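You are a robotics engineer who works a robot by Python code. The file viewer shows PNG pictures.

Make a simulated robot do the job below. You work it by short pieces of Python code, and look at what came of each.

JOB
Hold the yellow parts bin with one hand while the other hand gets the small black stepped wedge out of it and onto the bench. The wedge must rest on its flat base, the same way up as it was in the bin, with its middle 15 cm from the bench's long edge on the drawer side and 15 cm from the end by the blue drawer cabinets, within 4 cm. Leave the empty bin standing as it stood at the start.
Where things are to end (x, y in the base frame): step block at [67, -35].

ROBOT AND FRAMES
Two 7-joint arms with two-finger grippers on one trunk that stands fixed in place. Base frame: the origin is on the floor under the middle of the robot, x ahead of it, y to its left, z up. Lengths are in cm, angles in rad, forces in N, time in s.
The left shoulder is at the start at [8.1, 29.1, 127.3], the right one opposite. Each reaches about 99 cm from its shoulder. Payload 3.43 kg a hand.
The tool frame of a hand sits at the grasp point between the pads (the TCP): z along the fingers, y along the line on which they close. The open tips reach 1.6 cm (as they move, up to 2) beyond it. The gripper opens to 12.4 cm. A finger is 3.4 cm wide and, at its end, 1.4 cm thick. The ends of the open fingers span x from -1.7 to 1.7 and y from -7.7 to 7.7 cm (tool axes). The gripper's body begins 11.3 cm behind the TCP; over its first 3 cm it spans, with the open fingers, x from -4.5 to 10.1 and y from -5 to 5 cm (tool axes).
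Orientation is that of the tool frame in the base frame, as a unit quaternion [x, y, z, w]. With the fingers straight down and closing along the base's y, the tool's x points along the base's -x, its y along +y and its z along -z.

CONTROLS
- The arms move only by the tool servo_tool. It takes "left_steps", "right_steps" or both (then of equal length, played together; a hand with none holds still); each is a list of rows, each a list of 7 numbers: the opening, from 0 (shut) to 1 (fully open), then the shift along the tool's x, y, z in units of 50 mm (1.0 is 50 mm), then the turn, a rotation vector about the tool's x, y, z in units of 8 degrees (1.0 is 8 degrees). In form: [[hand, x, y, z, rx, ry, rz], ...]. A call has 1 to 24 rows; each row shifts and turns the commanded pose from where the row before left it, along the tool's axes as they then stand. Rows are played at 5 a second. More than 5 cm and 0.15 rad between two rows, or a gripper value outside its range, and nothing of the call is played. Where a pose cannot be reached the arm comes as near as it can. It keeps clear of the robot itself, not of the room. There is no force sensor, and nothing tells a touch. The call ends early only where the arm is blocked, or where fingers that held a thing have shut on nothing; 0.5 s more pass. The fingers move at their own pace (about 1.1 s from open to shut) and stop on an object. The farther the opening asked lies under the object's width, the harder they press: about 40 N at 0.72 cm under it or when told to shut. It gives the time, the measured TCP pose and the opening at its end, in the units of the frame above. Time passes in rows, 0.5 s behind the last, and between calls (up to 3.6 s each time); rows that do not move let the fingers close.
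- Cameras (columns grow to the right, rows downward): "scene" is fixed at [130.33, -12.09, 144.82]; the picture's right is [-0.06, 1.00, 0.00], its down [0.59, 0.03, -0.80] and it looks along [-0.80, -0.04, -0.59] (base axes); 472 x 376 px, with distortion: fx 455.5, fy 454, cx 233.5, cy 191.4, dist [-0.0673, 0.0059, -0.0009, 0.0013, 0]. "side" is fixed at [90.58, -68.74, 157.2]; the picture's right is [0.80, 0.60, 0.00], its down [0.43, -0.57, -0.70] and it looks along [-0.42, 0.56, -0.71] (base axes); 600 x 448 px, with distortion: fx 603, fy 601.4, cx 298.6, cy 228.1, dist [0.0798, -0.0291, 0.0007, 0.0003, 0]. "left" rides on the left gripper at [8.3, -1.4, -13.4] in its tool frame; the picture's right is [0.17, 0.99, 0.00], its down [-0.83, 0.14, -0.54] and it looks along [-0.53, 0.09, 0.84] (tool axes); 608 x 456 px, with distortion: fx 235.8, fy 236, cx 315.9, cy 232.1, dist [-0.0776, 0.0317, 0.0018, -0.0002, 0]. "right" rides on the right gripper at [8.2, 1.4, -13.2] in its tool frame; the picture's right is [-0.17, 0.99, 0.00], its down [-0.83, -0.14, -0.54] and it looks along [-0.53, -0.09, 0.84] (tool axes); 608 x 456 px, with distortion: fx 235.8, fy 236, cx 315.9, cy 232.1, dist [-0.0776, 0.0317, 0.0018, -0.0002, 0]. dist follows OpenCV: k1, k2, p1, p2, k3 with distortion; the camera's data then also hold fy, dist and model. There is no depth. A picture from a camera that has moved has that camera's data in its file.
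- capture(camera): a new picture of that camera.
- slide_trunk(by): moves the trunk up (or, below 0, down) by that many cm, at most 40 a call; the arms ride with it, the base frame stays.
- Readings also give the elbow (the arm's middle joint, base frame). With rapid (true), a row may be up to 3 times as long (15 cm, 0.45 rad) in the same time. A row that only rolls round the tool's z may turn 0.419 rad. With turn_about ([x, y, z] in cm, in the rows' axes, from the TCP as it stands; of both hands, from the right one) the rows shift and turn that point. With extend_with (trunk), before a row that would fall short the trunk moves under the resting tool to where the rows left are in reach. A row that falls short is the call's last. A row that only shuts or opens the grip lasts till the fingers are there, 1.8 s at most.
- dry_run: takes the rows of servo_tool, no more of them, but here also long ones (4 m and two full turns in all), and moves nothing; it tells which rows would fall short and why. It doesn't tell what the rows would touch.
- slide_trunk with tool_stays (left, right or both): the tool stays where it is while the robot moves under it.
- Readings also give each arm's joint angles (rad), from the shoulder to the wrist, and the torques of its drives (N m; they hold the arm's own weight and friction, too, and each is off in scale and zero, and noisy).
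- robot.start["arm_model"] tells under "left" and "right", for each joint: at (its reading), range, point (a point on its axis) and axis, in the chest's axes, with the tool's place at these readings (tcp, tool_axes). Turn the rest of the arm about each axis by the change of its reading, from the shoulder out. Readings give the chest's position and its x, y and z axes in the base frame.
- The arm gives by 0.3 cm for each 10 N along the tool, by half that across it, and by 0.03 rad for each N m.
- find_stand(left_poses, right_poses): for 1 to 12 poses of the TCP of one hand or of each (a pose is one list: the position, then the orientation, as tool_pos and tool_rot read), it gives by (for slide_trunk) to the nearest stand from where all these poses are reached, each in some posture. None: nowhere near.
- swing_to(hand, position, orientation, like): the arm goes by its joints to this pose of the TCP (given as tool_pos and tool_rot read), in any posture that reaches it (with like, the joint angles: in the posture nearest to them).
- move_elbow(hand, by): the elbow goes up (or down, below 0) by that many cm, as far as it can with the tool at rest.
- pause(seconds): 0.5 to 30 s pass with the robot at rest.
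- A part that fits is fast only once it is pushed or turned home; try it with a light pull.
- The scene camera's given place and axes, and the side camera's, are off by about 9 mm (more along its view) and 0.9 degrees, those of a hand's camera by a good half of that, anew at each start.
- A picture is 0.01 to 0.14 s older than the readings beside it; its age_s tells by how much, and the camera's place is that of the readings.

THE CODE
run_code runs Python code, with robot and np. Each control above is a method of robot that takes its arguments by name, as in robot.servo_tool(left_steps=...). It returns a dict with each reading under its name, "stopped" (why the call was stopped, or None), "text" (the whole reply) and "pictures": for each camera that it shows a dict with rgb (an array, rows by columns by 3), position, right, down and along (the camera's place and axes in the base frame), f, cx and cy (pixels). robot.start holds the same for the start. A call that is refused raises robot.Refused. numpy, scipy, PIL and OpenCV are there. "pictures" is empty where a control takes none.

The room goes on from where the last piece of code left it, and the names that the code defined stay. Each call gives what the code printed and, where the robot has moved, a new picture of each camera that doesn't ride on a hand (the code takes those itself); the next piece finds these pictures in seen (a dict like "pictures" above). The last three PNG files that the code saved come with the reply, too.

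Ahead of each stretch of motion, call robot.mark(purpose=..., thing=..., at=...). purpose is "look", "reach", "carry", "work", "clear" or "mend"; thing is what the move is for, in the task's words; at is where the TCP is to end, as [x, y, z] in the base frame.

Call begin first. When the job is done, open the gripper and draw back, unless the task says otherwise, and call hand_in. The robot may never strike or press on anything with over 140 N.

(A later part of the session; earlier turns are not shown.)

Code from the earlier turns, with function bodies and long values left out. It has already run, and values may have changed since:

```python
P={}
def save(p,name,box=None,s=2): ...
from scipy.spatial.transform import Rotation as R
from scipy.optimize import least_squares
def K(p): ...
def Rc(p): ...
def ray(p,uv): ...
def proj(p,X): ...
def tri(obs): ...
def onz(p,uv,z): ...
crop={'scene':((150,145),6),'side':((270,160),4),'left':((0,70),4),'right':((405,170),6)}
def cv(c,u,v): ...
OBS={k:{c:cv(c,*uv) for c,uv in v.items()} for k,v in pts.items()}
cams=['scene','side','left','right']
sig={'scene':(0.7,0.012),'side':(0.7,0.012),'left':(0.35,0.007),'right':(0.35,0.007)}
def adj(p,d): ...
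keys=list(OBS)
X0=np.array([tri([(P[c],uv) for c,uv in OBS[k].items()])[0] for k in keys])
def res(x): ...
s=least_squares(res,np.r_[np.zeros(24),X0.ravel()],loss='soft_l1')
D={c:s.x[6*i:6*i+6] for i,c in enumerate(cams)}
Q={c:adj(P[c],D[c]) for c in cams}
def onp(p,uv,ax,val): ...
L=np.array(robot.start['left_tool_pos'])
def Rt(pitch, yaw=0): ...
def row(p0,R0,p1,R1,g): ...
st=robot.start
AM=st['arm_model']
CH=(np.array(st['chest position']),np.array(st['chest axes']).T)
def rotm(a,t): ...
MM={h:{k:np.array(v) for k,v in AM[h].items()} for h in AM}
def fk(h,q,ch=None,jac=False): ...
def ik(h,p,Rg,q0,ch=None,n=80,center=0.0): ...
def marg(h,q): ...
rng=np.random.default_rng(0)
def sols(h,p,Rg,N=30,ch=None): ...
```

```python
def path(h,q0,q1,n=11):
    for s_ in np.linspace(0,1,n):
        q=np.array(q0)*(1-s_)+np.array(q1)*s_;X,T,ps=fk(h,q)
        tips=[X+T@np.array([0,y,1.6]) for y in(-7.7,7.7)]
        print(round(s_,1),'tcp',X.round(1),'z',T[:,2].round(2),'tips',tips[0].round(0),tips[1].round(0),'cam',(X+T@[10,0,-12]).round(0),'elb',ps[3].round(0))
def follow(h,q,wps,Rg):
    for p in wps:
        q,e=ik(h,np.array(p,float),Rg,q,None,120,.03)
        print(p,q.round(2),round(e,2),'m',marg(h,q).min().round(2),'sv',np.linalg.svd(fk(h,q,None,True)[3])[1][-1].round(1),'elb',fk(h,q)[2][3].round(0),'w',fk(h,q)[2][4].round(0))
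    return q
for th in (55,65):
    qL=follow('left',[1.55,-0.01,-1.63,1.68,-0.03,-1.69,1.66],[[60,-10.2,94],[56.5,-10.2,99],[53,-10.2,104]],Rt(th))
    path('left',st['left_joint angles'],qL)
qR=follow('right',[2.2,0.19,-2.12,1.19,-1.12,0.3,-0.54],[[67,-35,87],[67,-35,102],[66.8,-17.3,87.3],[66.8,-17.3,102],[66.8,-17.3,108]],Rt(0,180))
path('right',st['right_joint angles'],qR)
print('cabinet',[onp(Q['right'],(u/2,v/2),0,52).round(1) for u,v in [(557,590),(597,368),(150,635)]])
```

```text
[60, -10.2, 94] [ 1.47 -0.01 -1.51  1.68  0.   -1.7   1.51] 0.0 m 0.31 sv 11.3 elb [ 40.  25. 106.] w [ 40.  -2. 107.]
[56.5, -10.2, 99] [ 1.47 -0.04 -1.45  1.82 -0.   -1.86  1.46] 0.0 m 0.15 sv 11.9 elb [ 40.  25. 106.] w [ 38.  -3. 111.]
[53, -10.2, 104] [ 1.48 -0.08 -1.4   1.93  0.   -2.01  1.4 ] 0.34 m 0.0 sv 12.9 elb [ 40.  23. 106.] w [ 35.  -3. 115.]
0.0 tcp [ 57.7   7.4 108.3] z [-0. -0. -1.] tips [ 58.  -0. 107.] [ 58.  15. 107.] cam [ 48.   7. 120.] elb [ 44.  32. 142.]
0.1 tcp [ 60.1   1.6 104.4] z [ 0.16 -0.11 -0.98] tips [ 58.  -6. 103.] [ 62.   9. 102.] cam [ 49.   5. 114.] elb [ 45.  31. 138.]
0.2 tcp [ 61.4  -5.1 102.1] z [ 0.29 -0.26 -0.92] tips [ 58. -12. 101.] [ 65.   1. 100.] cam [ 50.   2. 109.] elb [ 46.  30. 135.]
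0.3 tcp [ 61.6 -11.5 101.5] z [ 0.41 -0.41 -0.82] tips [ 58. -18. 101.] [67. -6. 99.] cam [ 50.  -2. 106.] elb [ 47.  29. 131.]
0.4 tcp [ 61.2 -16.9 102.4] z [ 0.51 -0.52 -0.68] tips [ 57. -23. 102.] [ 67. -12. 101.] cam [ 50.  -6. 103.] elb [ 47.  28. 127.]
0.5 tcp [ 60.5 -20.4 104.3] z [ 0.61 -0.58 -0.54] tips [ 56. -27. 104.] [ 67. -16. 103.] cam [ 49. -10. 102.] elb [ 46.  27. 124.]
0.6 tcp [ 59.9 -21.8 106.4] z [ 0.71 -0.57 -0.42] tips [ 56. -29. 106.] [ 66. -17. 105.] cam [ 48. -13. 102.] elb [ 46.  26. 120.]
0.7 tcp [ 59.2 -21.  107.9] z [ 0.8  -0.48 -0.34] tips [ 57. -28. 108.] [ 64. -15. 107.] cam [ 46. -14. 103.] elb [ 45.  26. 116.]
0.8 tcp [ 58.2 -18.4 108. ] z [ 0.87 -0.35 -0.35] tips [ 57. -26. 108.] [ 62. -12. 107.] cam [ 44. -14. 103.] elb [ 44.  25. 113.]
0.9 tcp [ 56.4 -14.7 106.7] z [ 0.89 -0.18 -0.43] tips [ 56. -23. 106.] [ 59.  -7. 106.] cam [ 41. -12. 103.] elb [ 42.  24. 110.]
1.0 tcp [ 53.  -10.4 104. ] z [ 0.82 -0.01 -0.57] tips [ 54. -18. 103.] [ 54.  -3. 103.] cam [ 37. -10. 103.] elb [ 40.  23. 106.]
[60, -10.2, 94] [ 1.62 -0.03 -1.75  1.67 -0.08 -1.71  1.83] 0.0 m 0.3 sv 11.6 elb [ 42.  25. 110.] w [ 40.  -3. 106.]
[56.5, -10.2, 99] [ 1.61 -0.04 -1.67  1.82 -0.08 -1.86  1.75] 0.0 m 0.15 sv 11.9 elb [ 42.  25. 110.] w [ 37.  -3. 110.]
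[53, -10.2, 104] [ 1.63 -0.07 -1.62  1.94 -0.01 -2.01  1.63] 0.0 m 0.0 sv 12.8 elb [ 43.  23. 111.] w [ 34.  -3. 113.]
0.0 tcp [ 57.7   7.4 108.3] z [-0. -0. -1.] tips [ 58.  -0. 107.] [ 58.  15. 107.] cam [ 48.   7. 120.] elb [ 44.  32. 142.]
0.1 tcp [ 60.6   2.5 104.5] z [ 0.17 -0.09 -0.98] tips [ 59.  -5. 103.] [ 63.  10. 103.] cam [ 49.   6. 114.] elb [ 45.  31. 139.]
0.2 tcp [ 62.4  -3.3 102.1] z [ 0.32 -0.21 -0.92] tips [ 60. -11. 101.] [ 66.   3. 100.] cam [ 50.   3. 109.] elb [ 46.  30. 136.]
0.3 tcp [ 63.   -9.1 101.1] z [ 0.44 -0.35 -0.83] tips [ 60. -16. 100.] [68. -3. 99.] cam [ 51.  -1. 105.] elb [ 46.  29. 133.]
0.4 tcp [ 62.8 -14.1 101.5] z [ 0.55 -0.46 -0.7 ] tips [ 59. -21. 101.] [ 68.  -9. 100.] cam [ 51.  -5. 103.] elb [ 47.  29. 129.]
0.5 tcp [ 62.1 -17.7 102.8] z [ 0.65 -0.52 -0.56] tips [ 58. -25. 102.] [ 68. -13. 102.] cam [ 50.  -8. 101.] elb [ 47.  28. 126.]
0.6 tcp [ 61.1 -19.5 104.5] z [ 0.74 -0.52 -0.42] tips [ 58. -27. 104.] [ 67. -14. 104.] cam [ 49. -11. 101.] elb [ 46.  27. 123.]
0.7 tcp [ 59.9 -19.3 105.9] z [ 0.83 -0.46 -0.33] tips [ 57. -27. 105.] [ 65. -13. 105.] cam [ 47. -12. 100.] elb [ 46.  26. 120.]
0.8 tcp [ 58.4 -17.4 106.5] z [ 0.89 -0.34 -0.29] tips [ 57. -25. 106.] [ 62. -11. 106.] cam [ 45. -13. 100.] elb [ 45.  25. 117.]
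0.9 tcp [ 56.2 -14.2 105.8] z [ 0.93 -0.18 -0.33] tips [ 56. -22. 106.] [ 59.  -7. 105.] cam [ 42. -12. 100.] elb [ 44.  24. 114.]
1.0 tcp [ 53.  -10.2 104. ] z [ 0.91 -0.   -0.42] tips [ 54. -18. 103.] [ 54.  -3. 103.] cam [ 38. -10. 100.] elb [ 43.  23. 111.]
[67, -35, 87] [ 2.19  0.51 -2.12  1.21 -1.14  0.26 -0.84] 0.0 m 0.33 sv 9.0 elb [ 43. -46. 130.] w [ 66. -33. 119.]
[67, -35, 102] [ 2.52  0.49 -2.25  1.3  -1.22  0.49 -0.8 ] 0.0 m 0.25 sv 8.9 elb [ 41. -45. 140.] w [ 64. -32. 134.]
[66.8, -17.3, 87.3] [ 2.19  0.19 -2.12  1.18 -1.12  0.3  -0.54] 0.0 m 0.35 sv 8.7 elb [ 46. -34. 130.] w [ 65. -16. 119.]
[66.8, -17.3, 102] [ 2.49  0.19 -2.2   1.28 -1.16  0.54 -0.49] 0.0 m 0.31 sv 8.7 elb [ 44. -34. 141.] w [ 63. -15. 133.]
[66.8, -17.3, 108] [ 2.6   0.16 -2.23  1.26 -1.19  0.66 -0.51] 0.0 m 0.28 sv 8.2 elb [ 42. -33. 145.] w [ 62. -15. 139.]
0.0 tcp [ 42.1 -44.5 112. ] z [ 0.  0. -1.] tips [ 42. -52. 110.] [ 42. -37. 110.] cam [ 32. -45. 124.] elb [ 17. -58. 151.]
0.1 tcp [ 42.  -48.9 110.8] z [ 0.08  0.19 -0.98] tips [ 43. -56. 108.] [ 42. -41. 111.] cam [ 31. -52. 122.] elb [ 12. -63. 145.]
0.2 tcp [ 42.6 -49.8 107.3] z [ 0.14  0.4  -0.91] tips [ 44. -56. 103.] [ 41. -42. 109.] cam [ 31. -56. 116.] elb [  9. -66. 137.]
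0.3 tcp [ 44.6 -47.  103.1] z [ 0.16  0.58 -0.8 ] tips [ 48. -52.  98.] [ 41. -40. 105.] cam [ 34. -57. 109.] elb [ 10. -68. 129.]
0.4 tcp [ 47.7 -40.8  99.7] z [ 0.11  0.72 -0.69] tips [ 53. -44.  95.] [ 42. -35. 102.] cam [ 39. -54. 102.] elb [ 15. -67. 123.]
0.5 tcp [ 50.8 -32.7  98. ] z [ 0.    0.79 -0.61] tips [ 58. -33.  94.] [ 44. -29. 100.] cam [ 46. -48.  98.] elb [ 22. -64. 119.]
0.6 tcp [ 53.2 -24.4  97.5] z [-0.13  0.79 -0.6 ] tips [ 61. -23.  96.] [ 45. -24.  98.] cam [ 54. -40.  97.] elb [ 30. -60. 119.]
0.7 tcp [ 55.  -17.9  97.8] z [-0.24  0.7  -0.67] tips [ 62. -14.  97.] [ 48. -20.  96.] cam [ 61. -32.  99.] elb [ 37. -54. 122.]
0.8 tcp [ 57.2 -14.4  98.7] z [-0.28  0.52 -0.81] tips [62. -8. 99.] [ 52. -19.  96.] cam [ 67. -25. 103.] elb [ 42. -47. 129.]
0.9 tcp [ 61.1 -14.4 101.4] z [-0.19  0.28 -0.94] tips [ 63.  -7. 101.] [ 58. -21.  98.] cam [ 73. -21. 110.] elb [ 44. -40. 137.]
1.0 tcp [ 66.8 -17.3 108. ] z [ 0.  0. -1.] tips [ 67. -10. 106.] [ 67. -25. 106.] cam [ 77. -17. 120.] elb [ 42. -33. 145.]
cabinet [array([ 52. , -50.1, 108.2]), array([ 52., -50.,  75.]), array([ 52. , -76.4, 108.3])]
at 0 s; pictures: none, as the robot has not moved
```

```python
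print('cab',onz(Q['right'],(597/2,368/2),0))
def nullset(h,q,p,Rg,step=.08,n=40):
    q,e=ik(h,np.array(p,float),Rg,q,None,120,.03);out=[q]
    for sg in (1,-1):
        qq=q.copy();prev=None
        for i in range(n):
            nv=np.linalg.svd(fk(h,qq,None,True)[3])[2][-1]
            if prev is None: nv=nv*sg
            elif nv@prev<0: nv=-nv
            prev=nv
            qq,e=ik(h,np.array(p,float),Rg,qq+step*nv)
            if e>.05 or marg(h,qq).min()<.05: break
            out=out+[qq] if sg>0 else [qq]+out
    return out
q0=np.array(st['right_joint angles'])
for p in [[66.8,-17.3,112],[66.8,-17.3,116],[64,-24,112],[60,-28,112],[55,-33,112],[60,-28,116],[50,-38,112]]:
    ns=nullset('right',qR,p,Rt(0,180))
    print(p)
    for q in ns[::max(1,len(ns)//4)]+[ns[-1]]:
        Xs=np.array([fk('right',q0*(1-s_)+q*s_)[0] for s_ in np.linspace(0,1,21)])
        print('   ',q.round(2),'low',Xs[Xs[:,2].argmin()].round(1),'ymax',Xs[:,1].max().round(1))
```

```text
cab [ 79.49103528 -60.3865687    0.        ]
[66.8, -17.3, 112]
    [ 2.59  0.16 -2.09  1.16 -1.4   0.63 -0.65] low [ 52.8 -31.4  98.4] ymax -15.8
    [ 2.63  0.15 -2.18  1.2  -1.31  0.7  -0.6 ] low [ 52.6 -29.6  98.7] ymax -14.9
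    [ 2.67  0.13 -2.26  1.23 -1.21  0.75 -0.55] low [ 52.3 -27.8  99.1] ymax -13.9
    [ 2.71  0.11 -2.34  1.26 -1.11  0.8  -0.49] low [ 52.1 -26.1  99.5] ymax -12.9
    [ 2.75  0.09 -2.42  1.29 -1.    0.84 -0.42] low [ 51.9 -24.4  99.9] ymax -11.7
    [ 2.78  0.07 -2.49  1.31 -0.89  0.88 -0.35] low [ 50.9 -27.1 100.3] ymax -10.5
    [ 2.78  0.07 -2.49  1.31 -0.89  0.88 -0.35] low [ 50.9 -27.1 100.3] ymax -10.5
[66.8, -17.3, 116]
    [ 2.68  0.12 -2.19  1.12 -1.39  0.76 -0.69] low [ 52.8 -29.7  99.7] ymax -15.2
    [ 2.72  0.1  -2.27  1.15 -1.29  0.82 -0.63] low [ 51.2 -32.2 100. ] ymax -14.3
    [ 2.75  0.09 -2.35  1.19 -1.19  0.87 -0.57] low [ 51.1 -30.6 100.4] ymax -13.4
    [ 2.79  0.07 -2.42  1.22 -1.08  0.92 -0.5 ] low [ 51.  -29.  100.9] ymax -12.3
    [ 2.82  0.05 -2.49  1.25 -0.97  0.95 -0.43] low [ 51.1 -27.5 101.3] ymax -11.2
    [ 2.82  0.05 -2.49  1.25 -0.97  0.95 -0.43] low [ 51.1 -27.5 101.3] ymax -11.2
[64, -24, 112]
    [ 2.65  0.36 -2.1   1.39 -1.37  0.58 -0.63] low [ 50.8 -33.9 100.1] ymax -21.1
    [ 2.7   0.34 -2.19  1.41 -1.28  0.63 -0.59] low [ 50.7 -32.  100.3] ymax -19.9
    [ 2.74  0.31 -2.28  1.44 -1.19  0.68 -0.54] low [ 50.6 -30.1 100.5] ymax -18.7
    [ 2.78  0.28 -2.37  1.46 -1.08  0.73 -0.49] low [ 50.4 -28.2 100.8] ymax -17.2
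    [ 2.82  0.25 -2.46  1.48 -0.98  0.77 -0.44] low [ 50.3 -26.3 101.1] ymax -15.8
    [ 2.84  0.24 -2.5   1.49 -0.92  0.79 -0.41] low [ 50.2 -25.4 101.2] ymax -15.1
[60, -28, 112]
    [ 2.91  0.38 -2.49  1.67 -0.96  0.7  -0.42] low [ 47.7 -30.8 102.4] ymax -18.2
    [ 2.86  0.41 -2.4   1.66 -1.07  0.67 -0.46] low [ 48.6 -29.2 102.2] ymax -19.8
    [ 2.82  0.45 -2.3   1.64 -1.17  0.63 -0.5 ] low [ 48.7 -31.2 102. ] ymax -21.3
    [ 2.77  0.48 -2.21  1.62 -1.26  0.58 -0.54] low [ 48.7 -33.1 101.8] ymax -22.8
    [ 2.71  0.51 -2.11  1.6  -1.36  0.54 -0.57] low [ 48.7 -35.  101.7] ymax -24.1
    [ 2.68  0.52 -2.06  1.59 -1.4   0.51 -0.58] low [ 48.7 -36.  101.6] ymax -24.7
[55, -33, 112]
    [ 2.78  0.69 -2.11  1.81 -1.39  0.49 -0.55] low [ 45.9 -37.4 102.9] ymax -28.6
    [ 2.81  0.67 -2.16  1.82 -1.35  0.51 -0.54] low [ 46.  -36.5 102.9] ymax -27.9
    [ 2.84  0.66 -2.21  1.82 -1.3   0.53 -0.53] low [ 46.  -35.5 103. ] ymax -27.1
    [ 2.87  0.64 -2.27  1.83 -1.26  0.55 -0.52] low [ 46.1 -34.6 103. ] ymax -26.3
    [ 2.9   0.62 -2.32  1.84 -1.21  0.56 -0.5 ] low [ 46.1 -33.6 103. ] ymax -25.6
    [ 2.9   0.62 -2.32  1.84 -1.21  0.56 -0.5 ] low [ 46.1 -33.6 103. ] ymax -25.6
[60, -28, 116]
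    [ 2.9   0.41 -2.34  1.6  -1.18  0.72 -0.53] low [ 47.9 -33.8 103.4] ymax -20.8
    [ 2.87  0.43 -2.3   1.59 -1.23  0.7  -0.55] low [ 47.8 -34.7 103.3] ymax -21.6
    [ 2.85  0.44 -2.25  1.58 -1.28  0.68 -0.57] low [ 47.8 -35.6 103.2] ymax -22.3
    [ 2.82  0.46 -2.2   1.57 -1.33  0.66 -0.59] low [ 47.8 -36.5 103.2] ymax -23.1
    [ 2.8   0.47 -2.15  1.56 -1.37  0.63 -0.61] low [ 47.7 -37.3 103.1] ymax -23.7
    [ 2.8   0.47 -2.15  1.56 -1.37  0.63 -0.61] low [ 47.7 -37.3 103.1] ymax -23.7
[50, -38, 112]
    [ 2.9   0.85 -2.19  1.98 -1.41  0.48 -0.57] low [ 43.1 -39.1 103.7] ymax -32.4
    [ 2.9   0.85 -2.19  1.98 -1.41  0.48 -0.57] low [ 43.1 -39.1 103.7] ymax -32.4
at 0 s; pictures: none, as the robot has not moved
```

```python
pR=[66.8,-17.4,112]
qg,e=ik('right',np.array(pR),Rt(0,180),qR,None,120,.03)
robot.mark(purpose='reach',thing='small black stepped wedge',at=pR)
try:
    r=robot.swing_to(hand='right',position=pR,orientation=[float(v) for v in Rt(0,180).as_quat()],like=[float(v) for v in qg])
    print(r['text']);cur=r
except robot.Refused as ex:
    print('refused',ex)
```

```text
time: 8.0
left_tool_pos: [57.73, 7.46, 108.35]
left_tool_rot: [-0.001, 1.0, 0.001, 0.0]
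left_grip_width: 12.39
left_joint angles: [2.477, 0.159, -1.78, 1.494, -1.459, 0.405, 2.889]
left_joint torques: [25.41, 0.88, 9.33, -2.81, 0.26, 0.08, 0.39]
left_elbow: [43.87, 32.15, 141.69]
right_tool_pos: [66.93, -17.3, 112.0]
right_tool_rot: [1.0, 0.002, -0.002, -0.001]
right_grip_width: 12.41
right_joint angles: [2.67, 0.134, -2.264, 1.223, -1.215, 0.756, -0.555]
right_joint torques: [23.38, 1.44, 5.32, -5.2, -0.02, -0.2, -0.09]
right_elbow: [41.13, -31.81, 147.19]
trunk travel left (down, up): [-42.9, 16.1]
chest position: [6.36, 0.05, 128.29]
chest axes: [[0.8747, 0.0, -0.4847], [0.0, 1.0, 0.0], [0.4847, 0.0, 0.8747]]
at 8 s; pictures: scene, side
```

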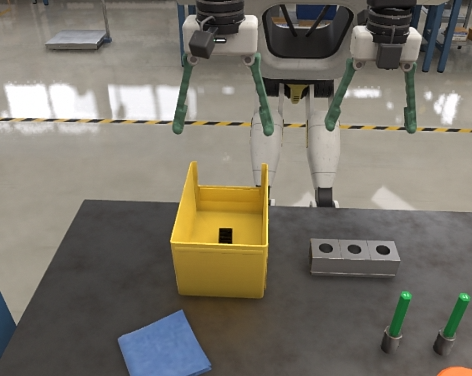

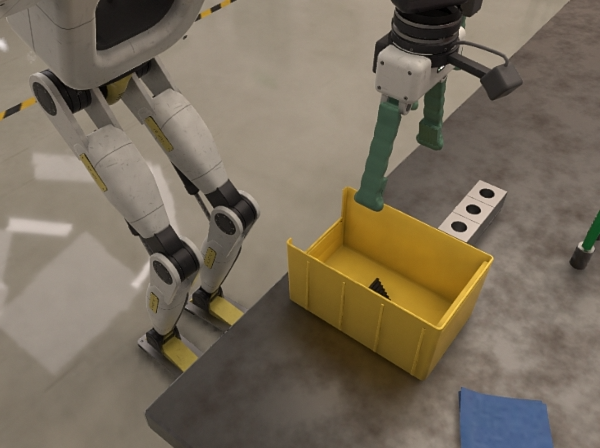

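```python
P['right2']=robot.capture(camera='right')['pictures']['right']
S1=dict(seen)
save(P['right2'],'r.png',None,2)
save(P['right2'],'r2.png',(270,120,370,220),10)
print(proj(adj(P['right2'],D['right']),[[65.5,-16.1,89],[65.5,-18.6,89],[69,-18.6,84.8]]))
```

```text
[[308.10190686 161.70786007]
 [323.70364384 159.19892998]
 [319.95196492 131.61404152]]
at 8 s; pictures: r.png, r2.png
```

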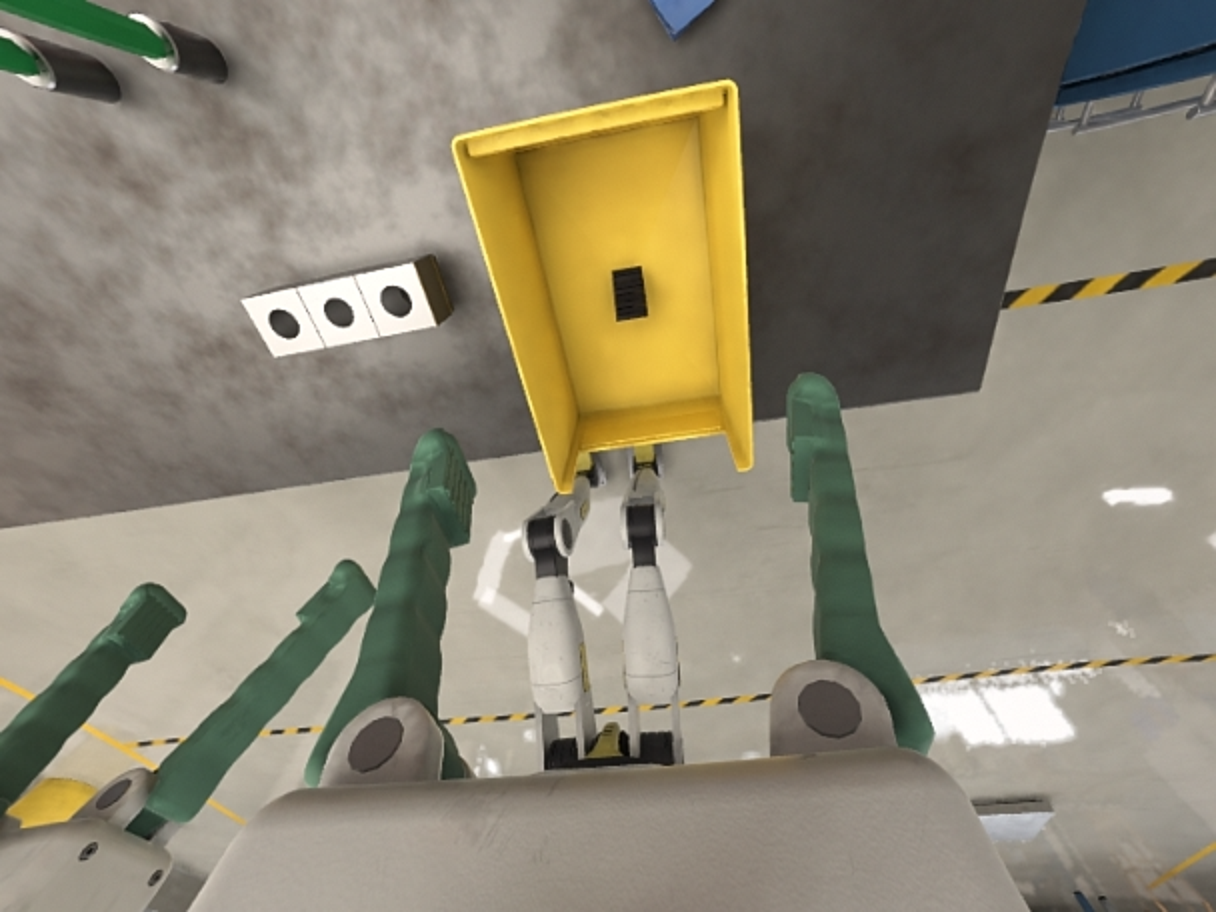

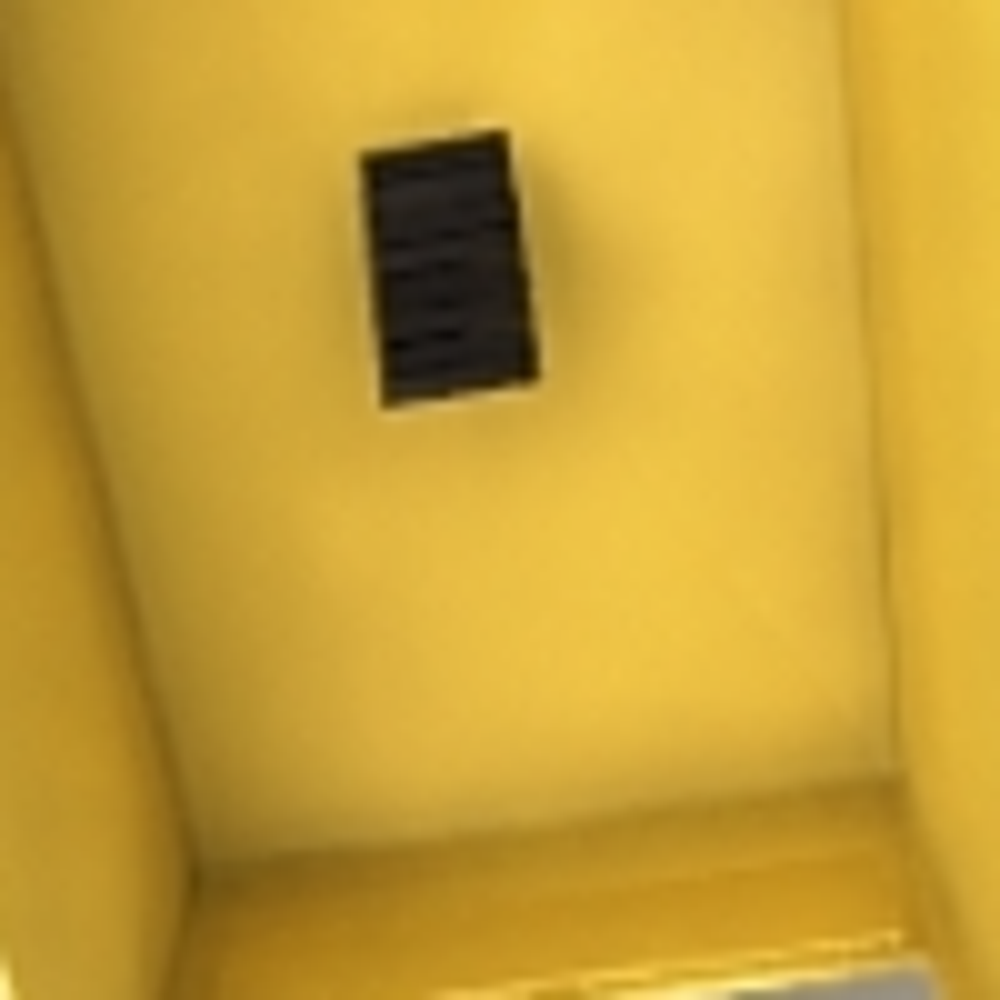

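```python
crop['right2']=((270,120),10)
h2=lambda u,v:(u/2-.5,v/2-.5)
OBS['wl']['right2']=cv('right2',382,408);OBS['wr']['right2']=cv('right2',542,381)
for k,uv in dict(A=(751,468),B=(557,491),C=(454,140),D=(735,82),h1=(396,301),h2=(339,312),h3=(284,323),corner=(980,390)).items(): OBS[k]['right2']=h2(*uv)
base=lambda c:c.rstrip('0123456789')
def BA():
    keys=list(OBS)
    X0=np.array([tri([(P[c],uv) for c,uv in OBS[k].items()])[0] for k in keys])
    def res(x):
        r=[];Dd={c:x[6*i:6*i+6] for i,c in enumerate(cams)}
        for c in cams: r+=list(Dd[c][:3]/sig[c][0])+list(Dd[c][3:]/sig[c][1])
        Q={c:adj(P[c],Dd[base(c)]) for c in P}
        X=x[24:].reshape(-1,3)
        for k,Xi in zip(keys,X):
            for c,uv in OBS[k].items(): r+=list((proj(Q[c],Xi)[0]-uv)/0.9)
        return np.array(r)
    s=least_squares(res,np.r_[np.zeros(24),X0.ravel()])
    Dd={c:s.x[6*i:6*i+6] for i,c in enumerate(cams)}
    for c in cams: print(c,Dd[c].round(3))
    XX=dict(zip(keys,s.x[24:].reshape(-1,3)))
    for k in keys: print(k,XX[k].round(2))
    print(s.cost);return Dd,XX
D,XX=BA();Q={c:adj(P[c],D[base(c)]) for c in P}
print('toe',onz(Q['right2'],cv('right2',360,152),85.1),onz(Q['right2'],cv('right2',508,128),85.1))
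from scipy.spatial.transform import Slerp
def rows_from(poses,gs,p0,R0):
    out=[]
    for (p,Rr),g in zip(poses,gs):
        out.append([float(v) for v in row(np.array(p0),R0,p,Rr,g)]);p0,R0=p,Rr
    return out
pL0=np.array(cur['left_tool_pos']);RL0=R.from_quat(cur['left_tool_rot'])
pre=np.array([57.0,-10.2,101.0])
qpre,e=ik('left',pre,Rt(55),[1.47,-0.04,-1.45,1.82,0,-1.86,1.46],None,120,.03);print(qpre.round(2),e)
N=16;qa=np.array(cur['left_joint angles'])
def cost(x):
    qs=np.vstack([qa,x.reshape(-1,7),qpre]);r=list((np.diff(qs,axis=0)*3).ravel())+list((np.diff(qs,2,axis=0)*10).ravel())
    Tp=fk('left',qa)[1]
    for i in range(1,N+1):
        X,T,_=fk('left',qs[i]);s_=i/N
        r+=list((X-(pL0*(1-s_)+pre*s_))*.3)+list(R.from_matrix(T@Tp.T).as_rotvec()*5);Tp=T
        r+=list(np.maximum(0,min(.25,.06*i)-marg('left',qs[i]))*10)
    return np.array(r)
sol=least_squares(cost,np.array([qa+(qpre-qa)*i/N for i in range(1,N)]).ravel(),max_nfev=25)
qs=np.vstack([sol.x.reshape(-1,7),qpre]);posesL=[]
for q in qs:
    X,T,ps=fk('left',q);posesL.append((X,R.from_matrix(T)));print(q.round(2),X.round(1),T[:,2].round(2),ps[3].round(0))
posesL[-1]=(pre,Rt(55))
rowsL=rows_from(posesL+[(np.array([60,-10.2,94.]),Rt(55))],[.4]*(N+1),pL0,RL0)
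print(np.linalg.norm(np.array(rowsL)[:,4:],axis=1).round(2))
print(robot.dry_run(left_steps=rowsL)['text'])
```

```text
scene [ 0.449 -0.114  0.303  0.002 -0.007 -0.001]
side [-0.111  0.471  0.139 -0.002  0.002 -0.015]
left [-0.168  0.072  1.027  0.001  0.001  0.   ]
right [ 0.304  0.033 -1.114  0.001 -0.    -0.008]
A [ 55.49 -24.69  96.96]
B [ 55.44 -10.01  96.79]
C [78.6  -9.93 96.81]
D [ 78.7  -24.7   96.94]
Db [ 78.42 -24.44  84.55]
Ab [ 55.8  -24.37  84.3 ]
Bb [ 55.52 -10.52  84.37]
wl [ 65.52 -16.11  88.76]
wr [ 65.54 -18.61  88.79]
lipL [ 55.4  -11.02  90.97]
h1 [70.01  0.83 88.75]
h2 [70.    5.87 88.75]
h3 [69.99 10.91 88.74]
corner [ 52.23 -50.11  83.89]
g1 [86.98  9.33 96.35]
17.89587009997202
toe [ 68.74248646 -16.12466008  85.1       ] [ 68.73373778 -18.59700531  85.1       ]
[ 1.48 -0.04 -1.41  1.83  0.01 -1.88  1.4 ] 3.11805803338174e-14
[ 2.44  0.23 -1.71  1.61 -1.4   0.28  2.87] [ 57.8   6.4 107.7] [ 0.08 -0.08 -0.99] [ 44.  35. 140.]
[ 2.39  0.29 -1.65  1.72 -1.35  0.16  2.85] [ 57.8   5.2 107.3] [ 0.16 -0.16 -0.97] [ 44.  37. 139.]
[ 2.34  0.35 -1.61  1.83 -1.29  0.02  2.81] [ 57.8   4.1 106.9] [ 0.24 -0.25 -0.94] [ 44.  39. 137.]
[ 2.28  0.4  -1.57  1.93 -1.23 -0.12  2.77] [ 57.8   3.  106.4] [ 0.31 -0.33 -0.89] [ 44.  41. 135.]
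[ 2.21  0.45 -1.54  2.01 -1.16 -0.27  2.72] [ 57.7   1.9 105.9] [ 0.39 -0.41 -0.83] [ 44.  43. 132.]
[ 2.13  0.48 -1.52  2.08 -1.09 -0.42  2.65] [ 57.7   0.8 105.5] [ 0.46 -0.47 -0.75] [ 44.  44. 129.]
[ 2.05  0.5  -1.5   2.13 -1.01 -0.58  2.58] [ 57.6  -0.3 105. ] [ 0.52 -0.52 -0.68] [ 43.  45. 126.]
[ 1.96  0.5  -1.49  2.16 -0.92 -0.75  2.48] [ 57.5  -1.4 104.5] [ 0.59 -0.54 -0.6 ] [ 43.  45. 123.]
[ 1.87  0.48 -1.49  2.18 -0.83 -0.91  2.37] [ 57.5  -2.5 104.1] [ 0.65 -0.54 -0.53] [ 43.  44. 120.]
[ 1.79  0.45 -1.49  2.18 -0.72 -1.07  2.25] [ 57.4  -3.6 103.6] [ 0.71 -0.52 -0.47] [ 43.  43. 117.]
[ 1.71  0.4  -1.48  2.17 -0.61 -1.22  2.12] [ 57.4  -4.7 103.1] [ 0.77 -0.47 -0.43] [ 42.  41. 114.]
[ 1.64  0.33 -1.48  2.13 -0.49 -1.37  1.98] [ 57.3  -5.9 102.7] [ 0.81 -0.4  -0.42] [ 42.  39. 112.]
[ 1.58  0.25 -1.47  2.08 -0.37 -1.51  1.84] [ 57.3  -7.  102.2] [ 0.85 -0.32 -0.43] [ 42.  35. 109.]
[ 1.53  0.16 -1.45  2.02 -0.24 -1.64  1.7 ] [ 57.4  -8.2 101.7] [ 0.86 -0.22 -0.46] [ 41.  32. 108.]
[ 1.5   0.06 -1.44  1.93 -0.12 -1.76  1.55] [ 57.3  -9.3 101.4] [ 0.86 -0.11 -0.51] [ 41.  28. 107.]
[ 1.48 -0.04 -1.41  1.83  0.01 -1.88  1.4 ] [ 57.  -10.2 101. ] [ 0.82 -0.   -0.57] [ 40.  24. 106.]
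[1.09 1.07 1.04 1.   0.94 0.88 0.82 0.75 0.68 0.62 0.59 0.61 0.67 0.75 0.86 0.96 0.  ]
every row is in reach
at 8 s; pictures: scene, side
```

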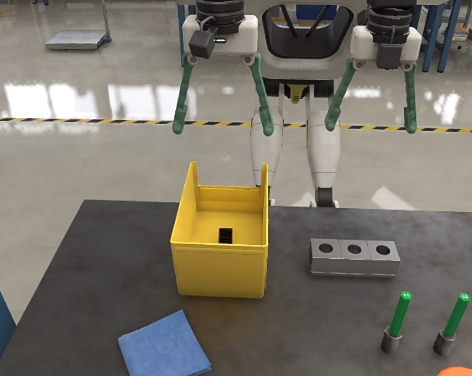

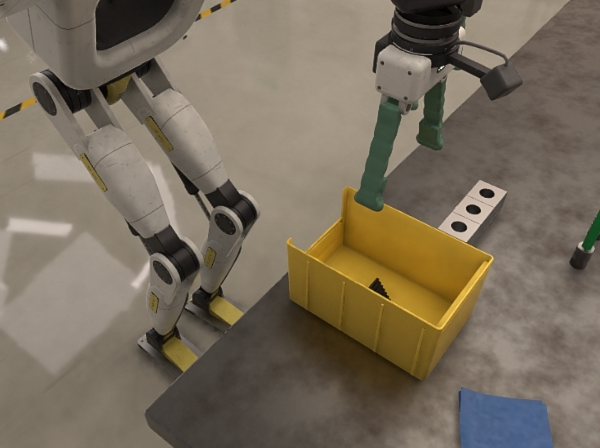

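```python
sl_opt=Slerp(np.linspace(0,1,N+1),R.concatenate([RL0]+[p[1] for p in posesL]))
sl_dir=Slerp([0,1],R.concatenate([RL0,Rt(55)]))
def mk(b,n=17):
    ts=np.linspace(0,1,n+1)[1:];ss=0.7*ts+0.3*(3*ts**2-2*ts**3);ss=np.clip(ss,0,1);out=[]
    for s_ in ss:
        a=sl_dir(s_);Rr=a*R.from_rotvec(b*(a.inv()*sl_opt(s_)).as_rotvec())
        out.append((pL0*(1-s_)+pre*s_+np.array([0,0,1.0])*np.sin(np.pi*s_),Rr))
    return out
for b in [0.3,0.5,0.7,0.85,1]:
    ps_=mk(b);rw=rows_from(ps_+[(np.array([60,-10.2,94.]),Rt(55))],[.36]*18,pL0,RL0)
    low=min((p+Rr.apply([x,y,2]))[2] for p,Rr in ps_[5:] for x in(-1.7,1.7) for y in(-3.7,3.7))
    print(b,np.linalg.norm(np.array(rw)[:,4:],axis=1).max().round(2),round(low,1),robot.dry_run(left_steps=rw)['text'])
```

```text
0.3 0.58 98.5 left hand would fall short: row 5, 6, 7, 8, 9, 10, 11, 12, 13, 14, 15, 16, 17, 18 (row 5: joint 5, 7 at its end (1 is at the shoulder); short by 0.6 cm and 0.035 rad; another posture of the arm reaches the last pose; with extend_with the robot looks for a place from which the rows are in reach)
0.5 0.67 98.5 left hand would fall short: row 7, 8, 9, 10, 11, 12, 13, 14, 15, 16, 17, 18 (row 7: joint 5, 7 at its end (1 is at the shoulder); short by 0.5 cm and 0.035 rad; another posture of the arm reaches the last pose; with extend_with the robot looks for a place from which the rows are in reach)
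0.7 0.78 98.5 left hand would fall short: row 11, 12, 13, 14, 15, 16, 17, 18 (row 11: joint 5, 7 at its end (1 is at the shoulder); short by 1.3 cm and 0.087 rad; another posture of the arm reaches the last pose; with extend_with the robot looks for a place from which the rows are in reach)
0.85 0.87 98.5 left hand would fall short: row 12, 13, 14, 15, 16, 17, 18 (row 12: joint 5, 7 at its end (1 is at the shoulder); short by 0.6 cm and 0.035 rad; another posture of the arm reaches the last pose; with extend_with the robot looks for a place from which the rows are in reach)
1 0.97 98.5 left hand would fall short: row 13 (row 13: joint 5, 7 at its end (1 is at the shoulder); short by 0.5 cm and 0.035 rad; another posture of the arm reaches the last pose; with extend_with the robot looks for a place from which the rows are in reach)
at 8 s; pictures: scene, side
```

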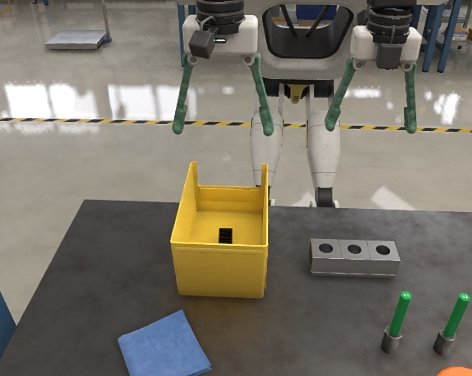

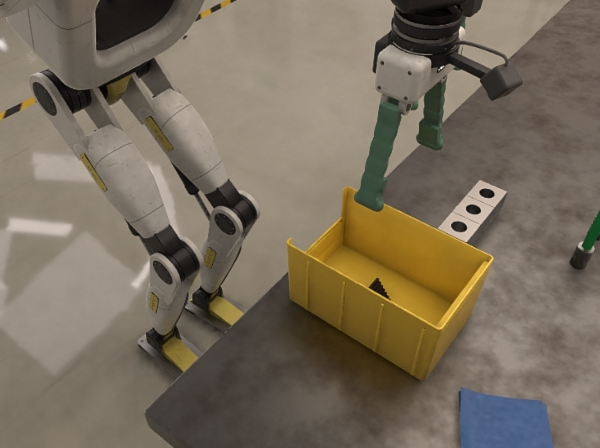

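```python
def mk(b,n=18,bump=0.,ylead=0.):
    ts=np.linspace(0,1,n+1)[1:];ss=np.clip(0.7*ts+0.3*(3*ts**2-2*ts**3),0,1);out=[]
    for s_ in ss:
        a=sl_dir(s_);Rr=a*R.from_rotvec(b*(a.inv()*sl_opt(s_)).as_rotvec())
        out.append((pL0*(1-s_)+pre*s_+np.array([0,ylead,bump])*np.sin(np.pi*s_),Rr))
    return out
for b,yl in [(0.9,0),(1,0),(1.1,0),(1.2,0),(0.85,2),(1,2),(1.1,2)]:
    ps_=mk(b,ylead=yl);rw=rows_from(ps_+[(np.array([60,-10.2,94.]),Rt(55))],[.36]*19,pL0,RL0)
    q=qa.copy();ms=[]
    for p,Rr in ps_:
        q,e=ik('left',p,Rr,q);ms.append(round(float(marg('left',q).min()),2))
    print(b,yl,np.linalg.norm(np.array(rw)[:,4:],axis=1).max().round(2),robot.dry_run(left_steps=rw)['text'][:150]);print('   ',ms,q.round(2))
```

```text
0.9 0 0.86 left hand would fall short: row 14 (row 14: joint 5, 7 at its end (1 is at the shoulder); short by 1.1 cm and 0.087 rad; another posture of the arm re
    [0.06, 0.11, 0.11, 0.13, 0.15, 0.17, 0.2, 0.24, 0.27, 0.28, 0.22, 0.02, 0.0, 0.0, 0.04, 0.09, 0.05, 0.0] [ 1.16 -0.26 -0.89  1.74 -1.2  -2.01  2.01]
1 0 0.92 every row is in reach
    [0.06, 0.12, 0.13, 0.16, 0.19, 0.24, 0.29, 0.36, 0.34, 0.32, 0.32, 0.34, 0.26, 0.0, 0.01, 0.07, 0.05, 0.0] [ 1.16 -0.26 -0.89  1.74 -1.2  -2.01  2.01]
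1.1 0 0.98 every row is in reach
    [0.07, 0.13, 0.15, 0.19, 0.24, 0.31, 0.39, 0.36, 0.33, 0.31, 0.31, 0.33, 0.36, 0.4, 0.41, 0.3, 0.2, 0.12] [ 1.37 -0.08 -1.25  1.82 -0.37 -1.89  1.6 ]
1.2 0 1.04 every row is in reach
    [0.07, 0.14, 0.18, 0.23, 0.3, 0.38, 0.4, 0.35, 0.33, 0.31, 0.31, 0.33, 0.36, 0.41, 0.44, 0.31, 0.2, 0.11] [ 1.63 -0.05 -1.65  1.81  0.55 -1.9   1.12]
0.85 2 0.83 left hand would fall short: row 13, 14, 15, 16, 17, 18, 19 (row 13: joint 5, 7 at its end (1 is at the shoulder); short by 0.7 cm and 0.035 rad; anoth
    [0.06, 0.1, 0.11, 0.12, 0.14, 0.16, 0.18, 0.21, 0.23, 0.23, 0.15, 0.0, 0.0, 0.02, 0.06, 0.1, 0.04, 0.0] [ 1.16 -0.26 -0.89  1.74 -1.2  -2.01  2.01]
1 2 0.92 every row is in reach
    [0.06, 0.12, 0.14, 0.17, 0.21, 0.26, 0.32, 0.34, 0.31, 0.29, 0.29, 0.31, 0.36, 0.0, 0.02, 0.08, 0.06, 0.0] [ 1.16 -0.26 -0.89  1.74 -1.2  -2.01  2.01]
1.1 2 0.98 every row is in reach
    [0.07, 0.13, 0.16, 0.2, 0.26, 0.33, 0.38, 0.34, 0.3, 0.29, 0.29, 0.3, 0.33, 0.38, 0.42, 0.3, 0.21, 0.13] [ 1.42 -0.06 -1.32  1.83 -0.2  -1.88  1.51]
at 8 s; pictures: scene, side
```

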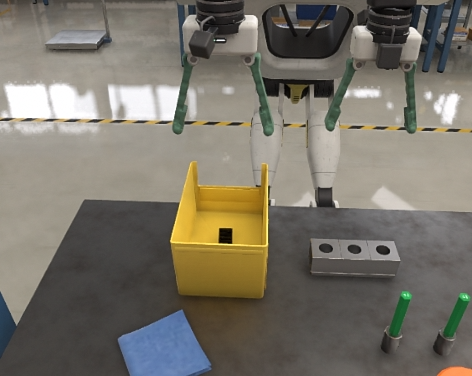

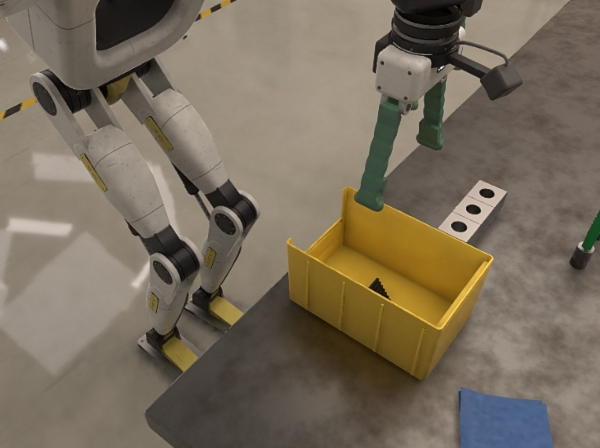

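```python
def ease(n):
    t=np.linspace(0,1,n+1)[1:];return 0.4*t+0.6*(3*t**2-2*t**3)
def pose(h): return np.array(cur[h+'_tool_pos'],float),R.from_quat(cur[h+'_tool_rot'])
def line(p0,R0,p1,R1,n):
    sl=Slerp([0,1],R.concatenate([R0,R1]));return [(np.array(p0)*(1-s_)+np.array(p1)*s_,sl(min(1,s_))) for s_ in ease(n)]
ps_=mk(1.12,ylead=1.5)
gL=list(np.interp(np.arange(1,19),[0,9],[1,.36]))
rwL=rows_from(ps_,gL,pL0,RL0)
RR=Rt(0,180)
rwR=rows_from(line(*pose('right'),[66.9,-17.35,102.5],RR,18),np.interp(np.arange(1,19),[0,9],[1,.46]),*pose('right'))
d=robot.dry_run(left_steps=rwL,right_steps=rwR)['text'];print(d)
if 'every row' in d:
    robot.mark(purpose='reach',thing='yellow parts bin',at=[60,-10.2,94])
    cur=robot.servo_tool(left_steps=rwL,right_steps=rwR);print(cur['text'])
    P['left3']=robot.capture(camera='left')['pictures']['left'];P['right3']=robot.capture(camera='right')['pictures']['right']
    save(P['left3'],'l.png');save(P['right3'],'r.png')
```

```text
every row is in reach
time: 12.0
left_tool_pos: [56.96, -10.13, 100.95]
left_tool_rot: [-0.001, 0.887, 0.001, 0.462]
left_grip_width: 4.45
left_joint angles: [1.415, -0.061, -1.316, 1.829, -0.206, -1.883, 1.513]
left_joint torques: [20.02, -7.88, 8.62, 7.71, 1.01, 0.06, 0.34]
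left_elbow: [38.82, 23.55, 104.54]
right_tool_pos: [66.76, -17.4, 102.44]
right_tool_rot: [1.0, 0.001, 0.001, -0.001]
right_grip_width: 5.69
right_joint angles: [2.505, 0.192, -2.197, 1.292, -1.159, 0.546, -0.49]
right_joint torques: [24.51, 1.48, 6.87, -3.31, 0.09, -0.2, -0.05]
right_elbow: [43.86, -34.1, 141.43]
left joints allow a turn about the tool's z of: [1.745, -2.094]
right joints allow a turn about the tool's z of: [3.491, -2.793]
trunk travel left (down, up): [-42.9, 16.1]
chest position: [6.39, 0.03, 128.24]
chest axes: [[0.8744, 0.0001, -0.4853], [0.0, 1.0, 0.0002], [0.4853, -0.0002, 0.8744]]
at 12 s; pictures: scene, side, l.png, r.png
```

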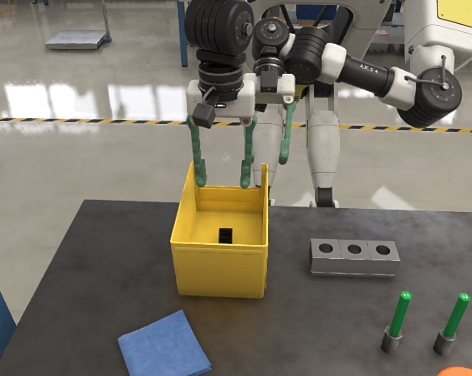

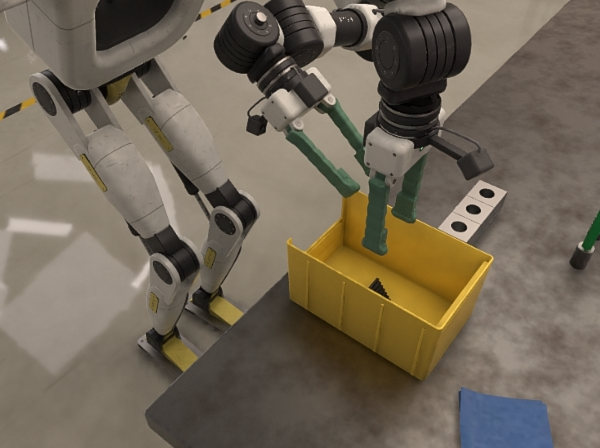

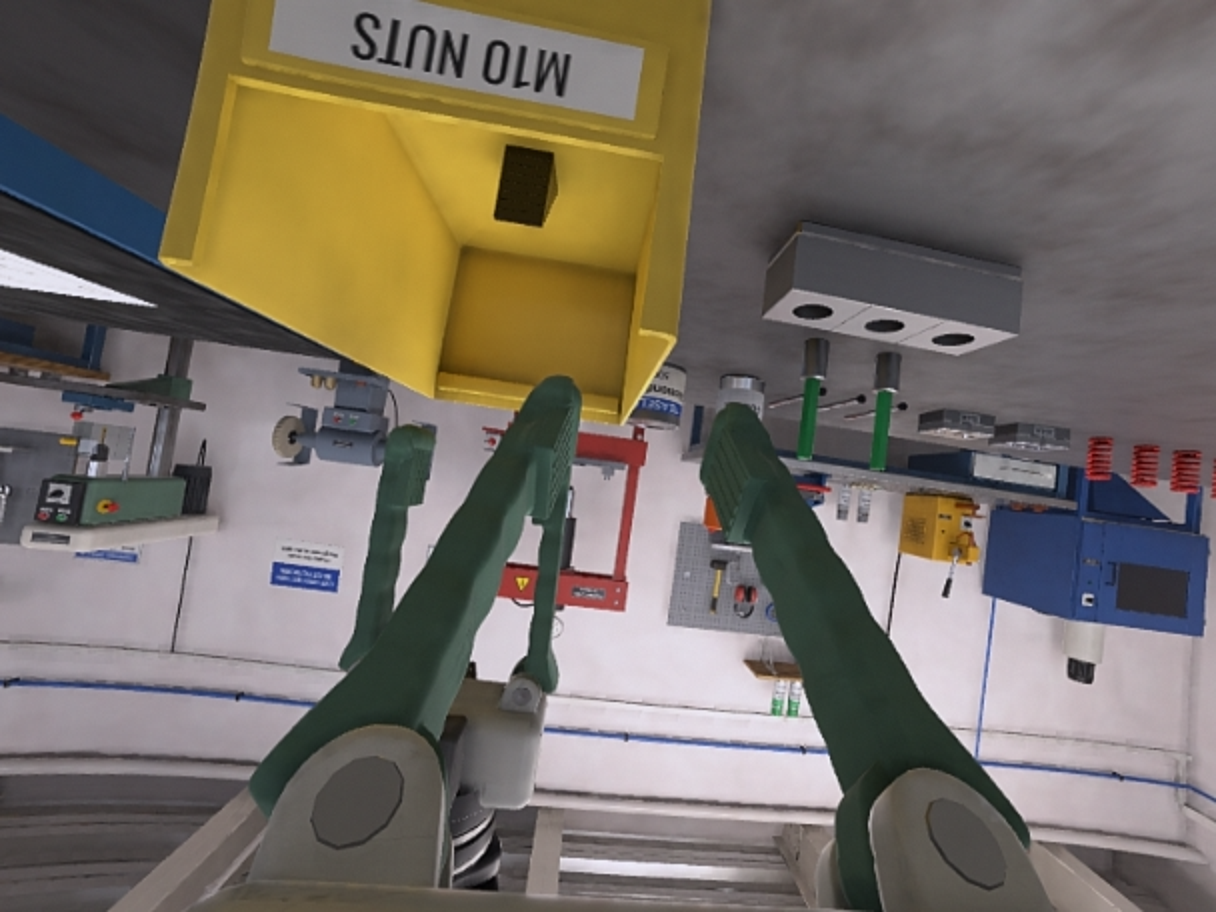

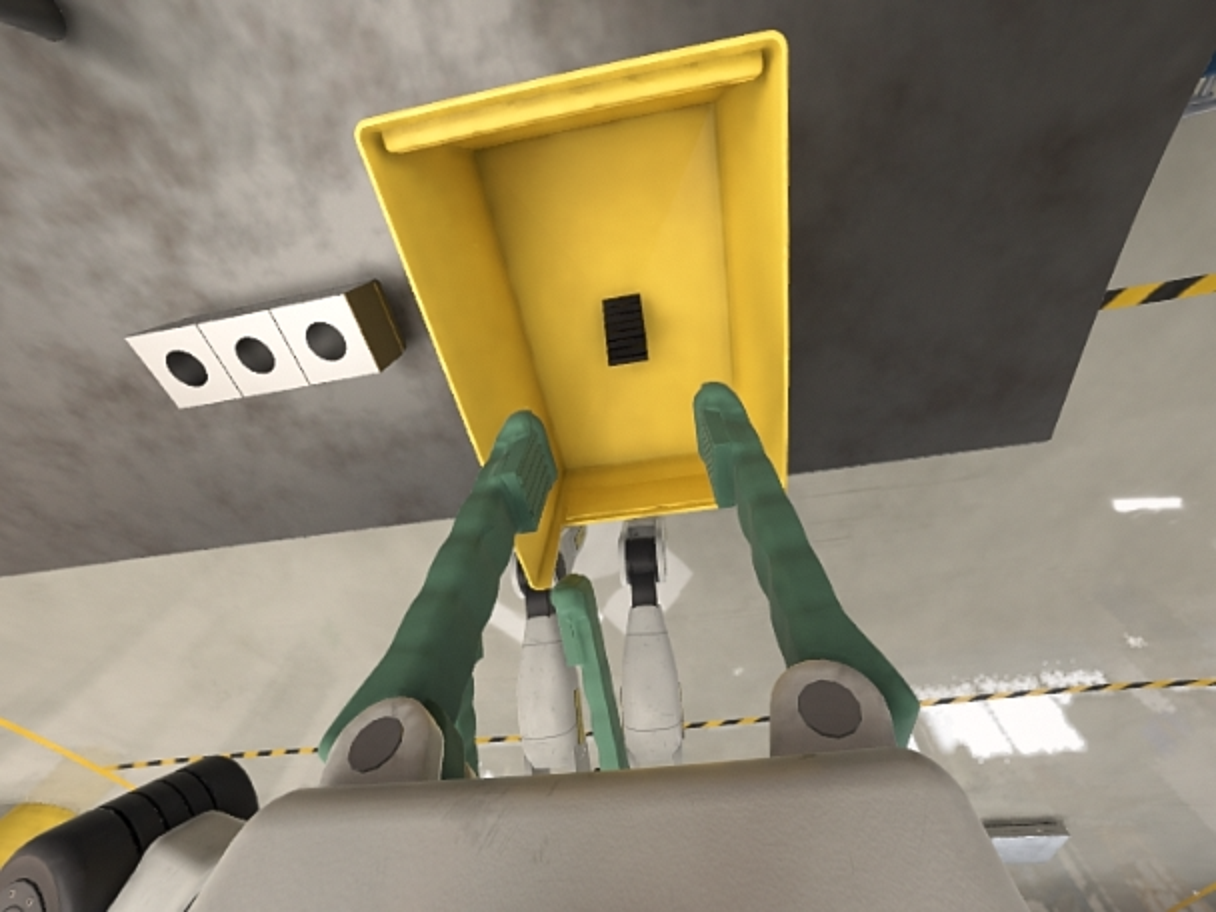

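```python
for k,uv in dict(A=(160,262),B=(675,338),C=(622,424),D=(434,399),h1=(812,311),h2=(884,325),h3=(953,339),wl=(542,227),wr=(494,219)).items(): OBS[k]['left3']=h2(*uv)
for k,uv in dict(B=(532,587),C=(358,124),D=(784,34),h1=(326,341),h2=(254,355),h3=(187,368),corner=(1052,439),wl=(608,366),wr=(649,360)).items(): OBS[k]['right3']=h2(*uv)
D,XX=BA();Q={c:adj(P[c],D[base(c)]) for c in P}
print('wedge back bottom',onp(Q['left3'],h2(506,145),0,65.5),onp(Q['left3'],h2(554,152),0,65.5),onp(Q['left3'],h2(558,188),1,-16.1))
print('flange',onp(Q['left3'],h2(640,330),0,55.3),onp(Q['left3'],h2(677,336),0,55.7),onp(Q['left3'],h2(692,190),0,55.8),onp(Q['left3'],h2(711,2),0,55.9))
print('rim',[onz(Q['right3'],h2(*uv),96.8).round(2) for uv in[(356,135),(420,302),(480,462),(528,580)]])
print('tips',onp(Q['left3'],h2(580,395),0,58),onp(Q['left3'],h2(716,418),0,58))
save(P['left3'],'l.png',(230,55,310,135),10)
```

```text
scene [ 0.485 -0.368  0.572  0.006 -0.008 -0.001]
side [-0.036  0.187  0.256 -0.     0.    -0.015]
left [-0.441  0.045  0.75  -0.005  0.    -0.001]
right [ 0.435  0.493 -1.372  0.003  0.    -0.008]
A [ 55.46 -24.76  97.65]
B [ 55.47 -10.11  97.48]
C [ 78.45 -10.06  97.41]
D [ 78.5  -24.69  97.54]
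Db [ 78.23 -24.47  85.27]
Ab [ 55.79 -24.42  85.08]
Bb [ 55.56 -10.64  85.1 ]
wl [ 65.45 -16.21  89.53]
wr [ 65.45 -18.67  89.53]
lipL [ 55.4  -11.18  91.71]
h1 [69.88  0.58 89.46]
h2 [69.86  5.6  89.46]
h3 [69.83 10.6  89.43]
corner [ 52.33 -49.98  84.72]
g1 [86.77  9.04 96.97]
27.586263666342422
wedge back bottom [ 65.5        -18.75763885  85.40415443] [ 65.5        -16.26387393  85.31777644] [ 67.72010033 -16.1         85.87412675]
flange [ 55.3        -11.17229405  97.52492962] [ 55.7        -10.01145921  97.38219173] [ 55.8        -10.12845966  92.58199204] [ 55.9        -10.31098978  85.83658386]
rim [array([78.29, -9.56, 96.8 ]), array([72.19, -9.62, 96.8 ]), array([64.08, -9.61, 96.8 ]), array([55.55, -9.71, 96.8 ])]
tips [ 58.         -12.72527243  99.20634359] [58.         -7.91147768 99.27703528]
at 12 s; pictures: l.png
```

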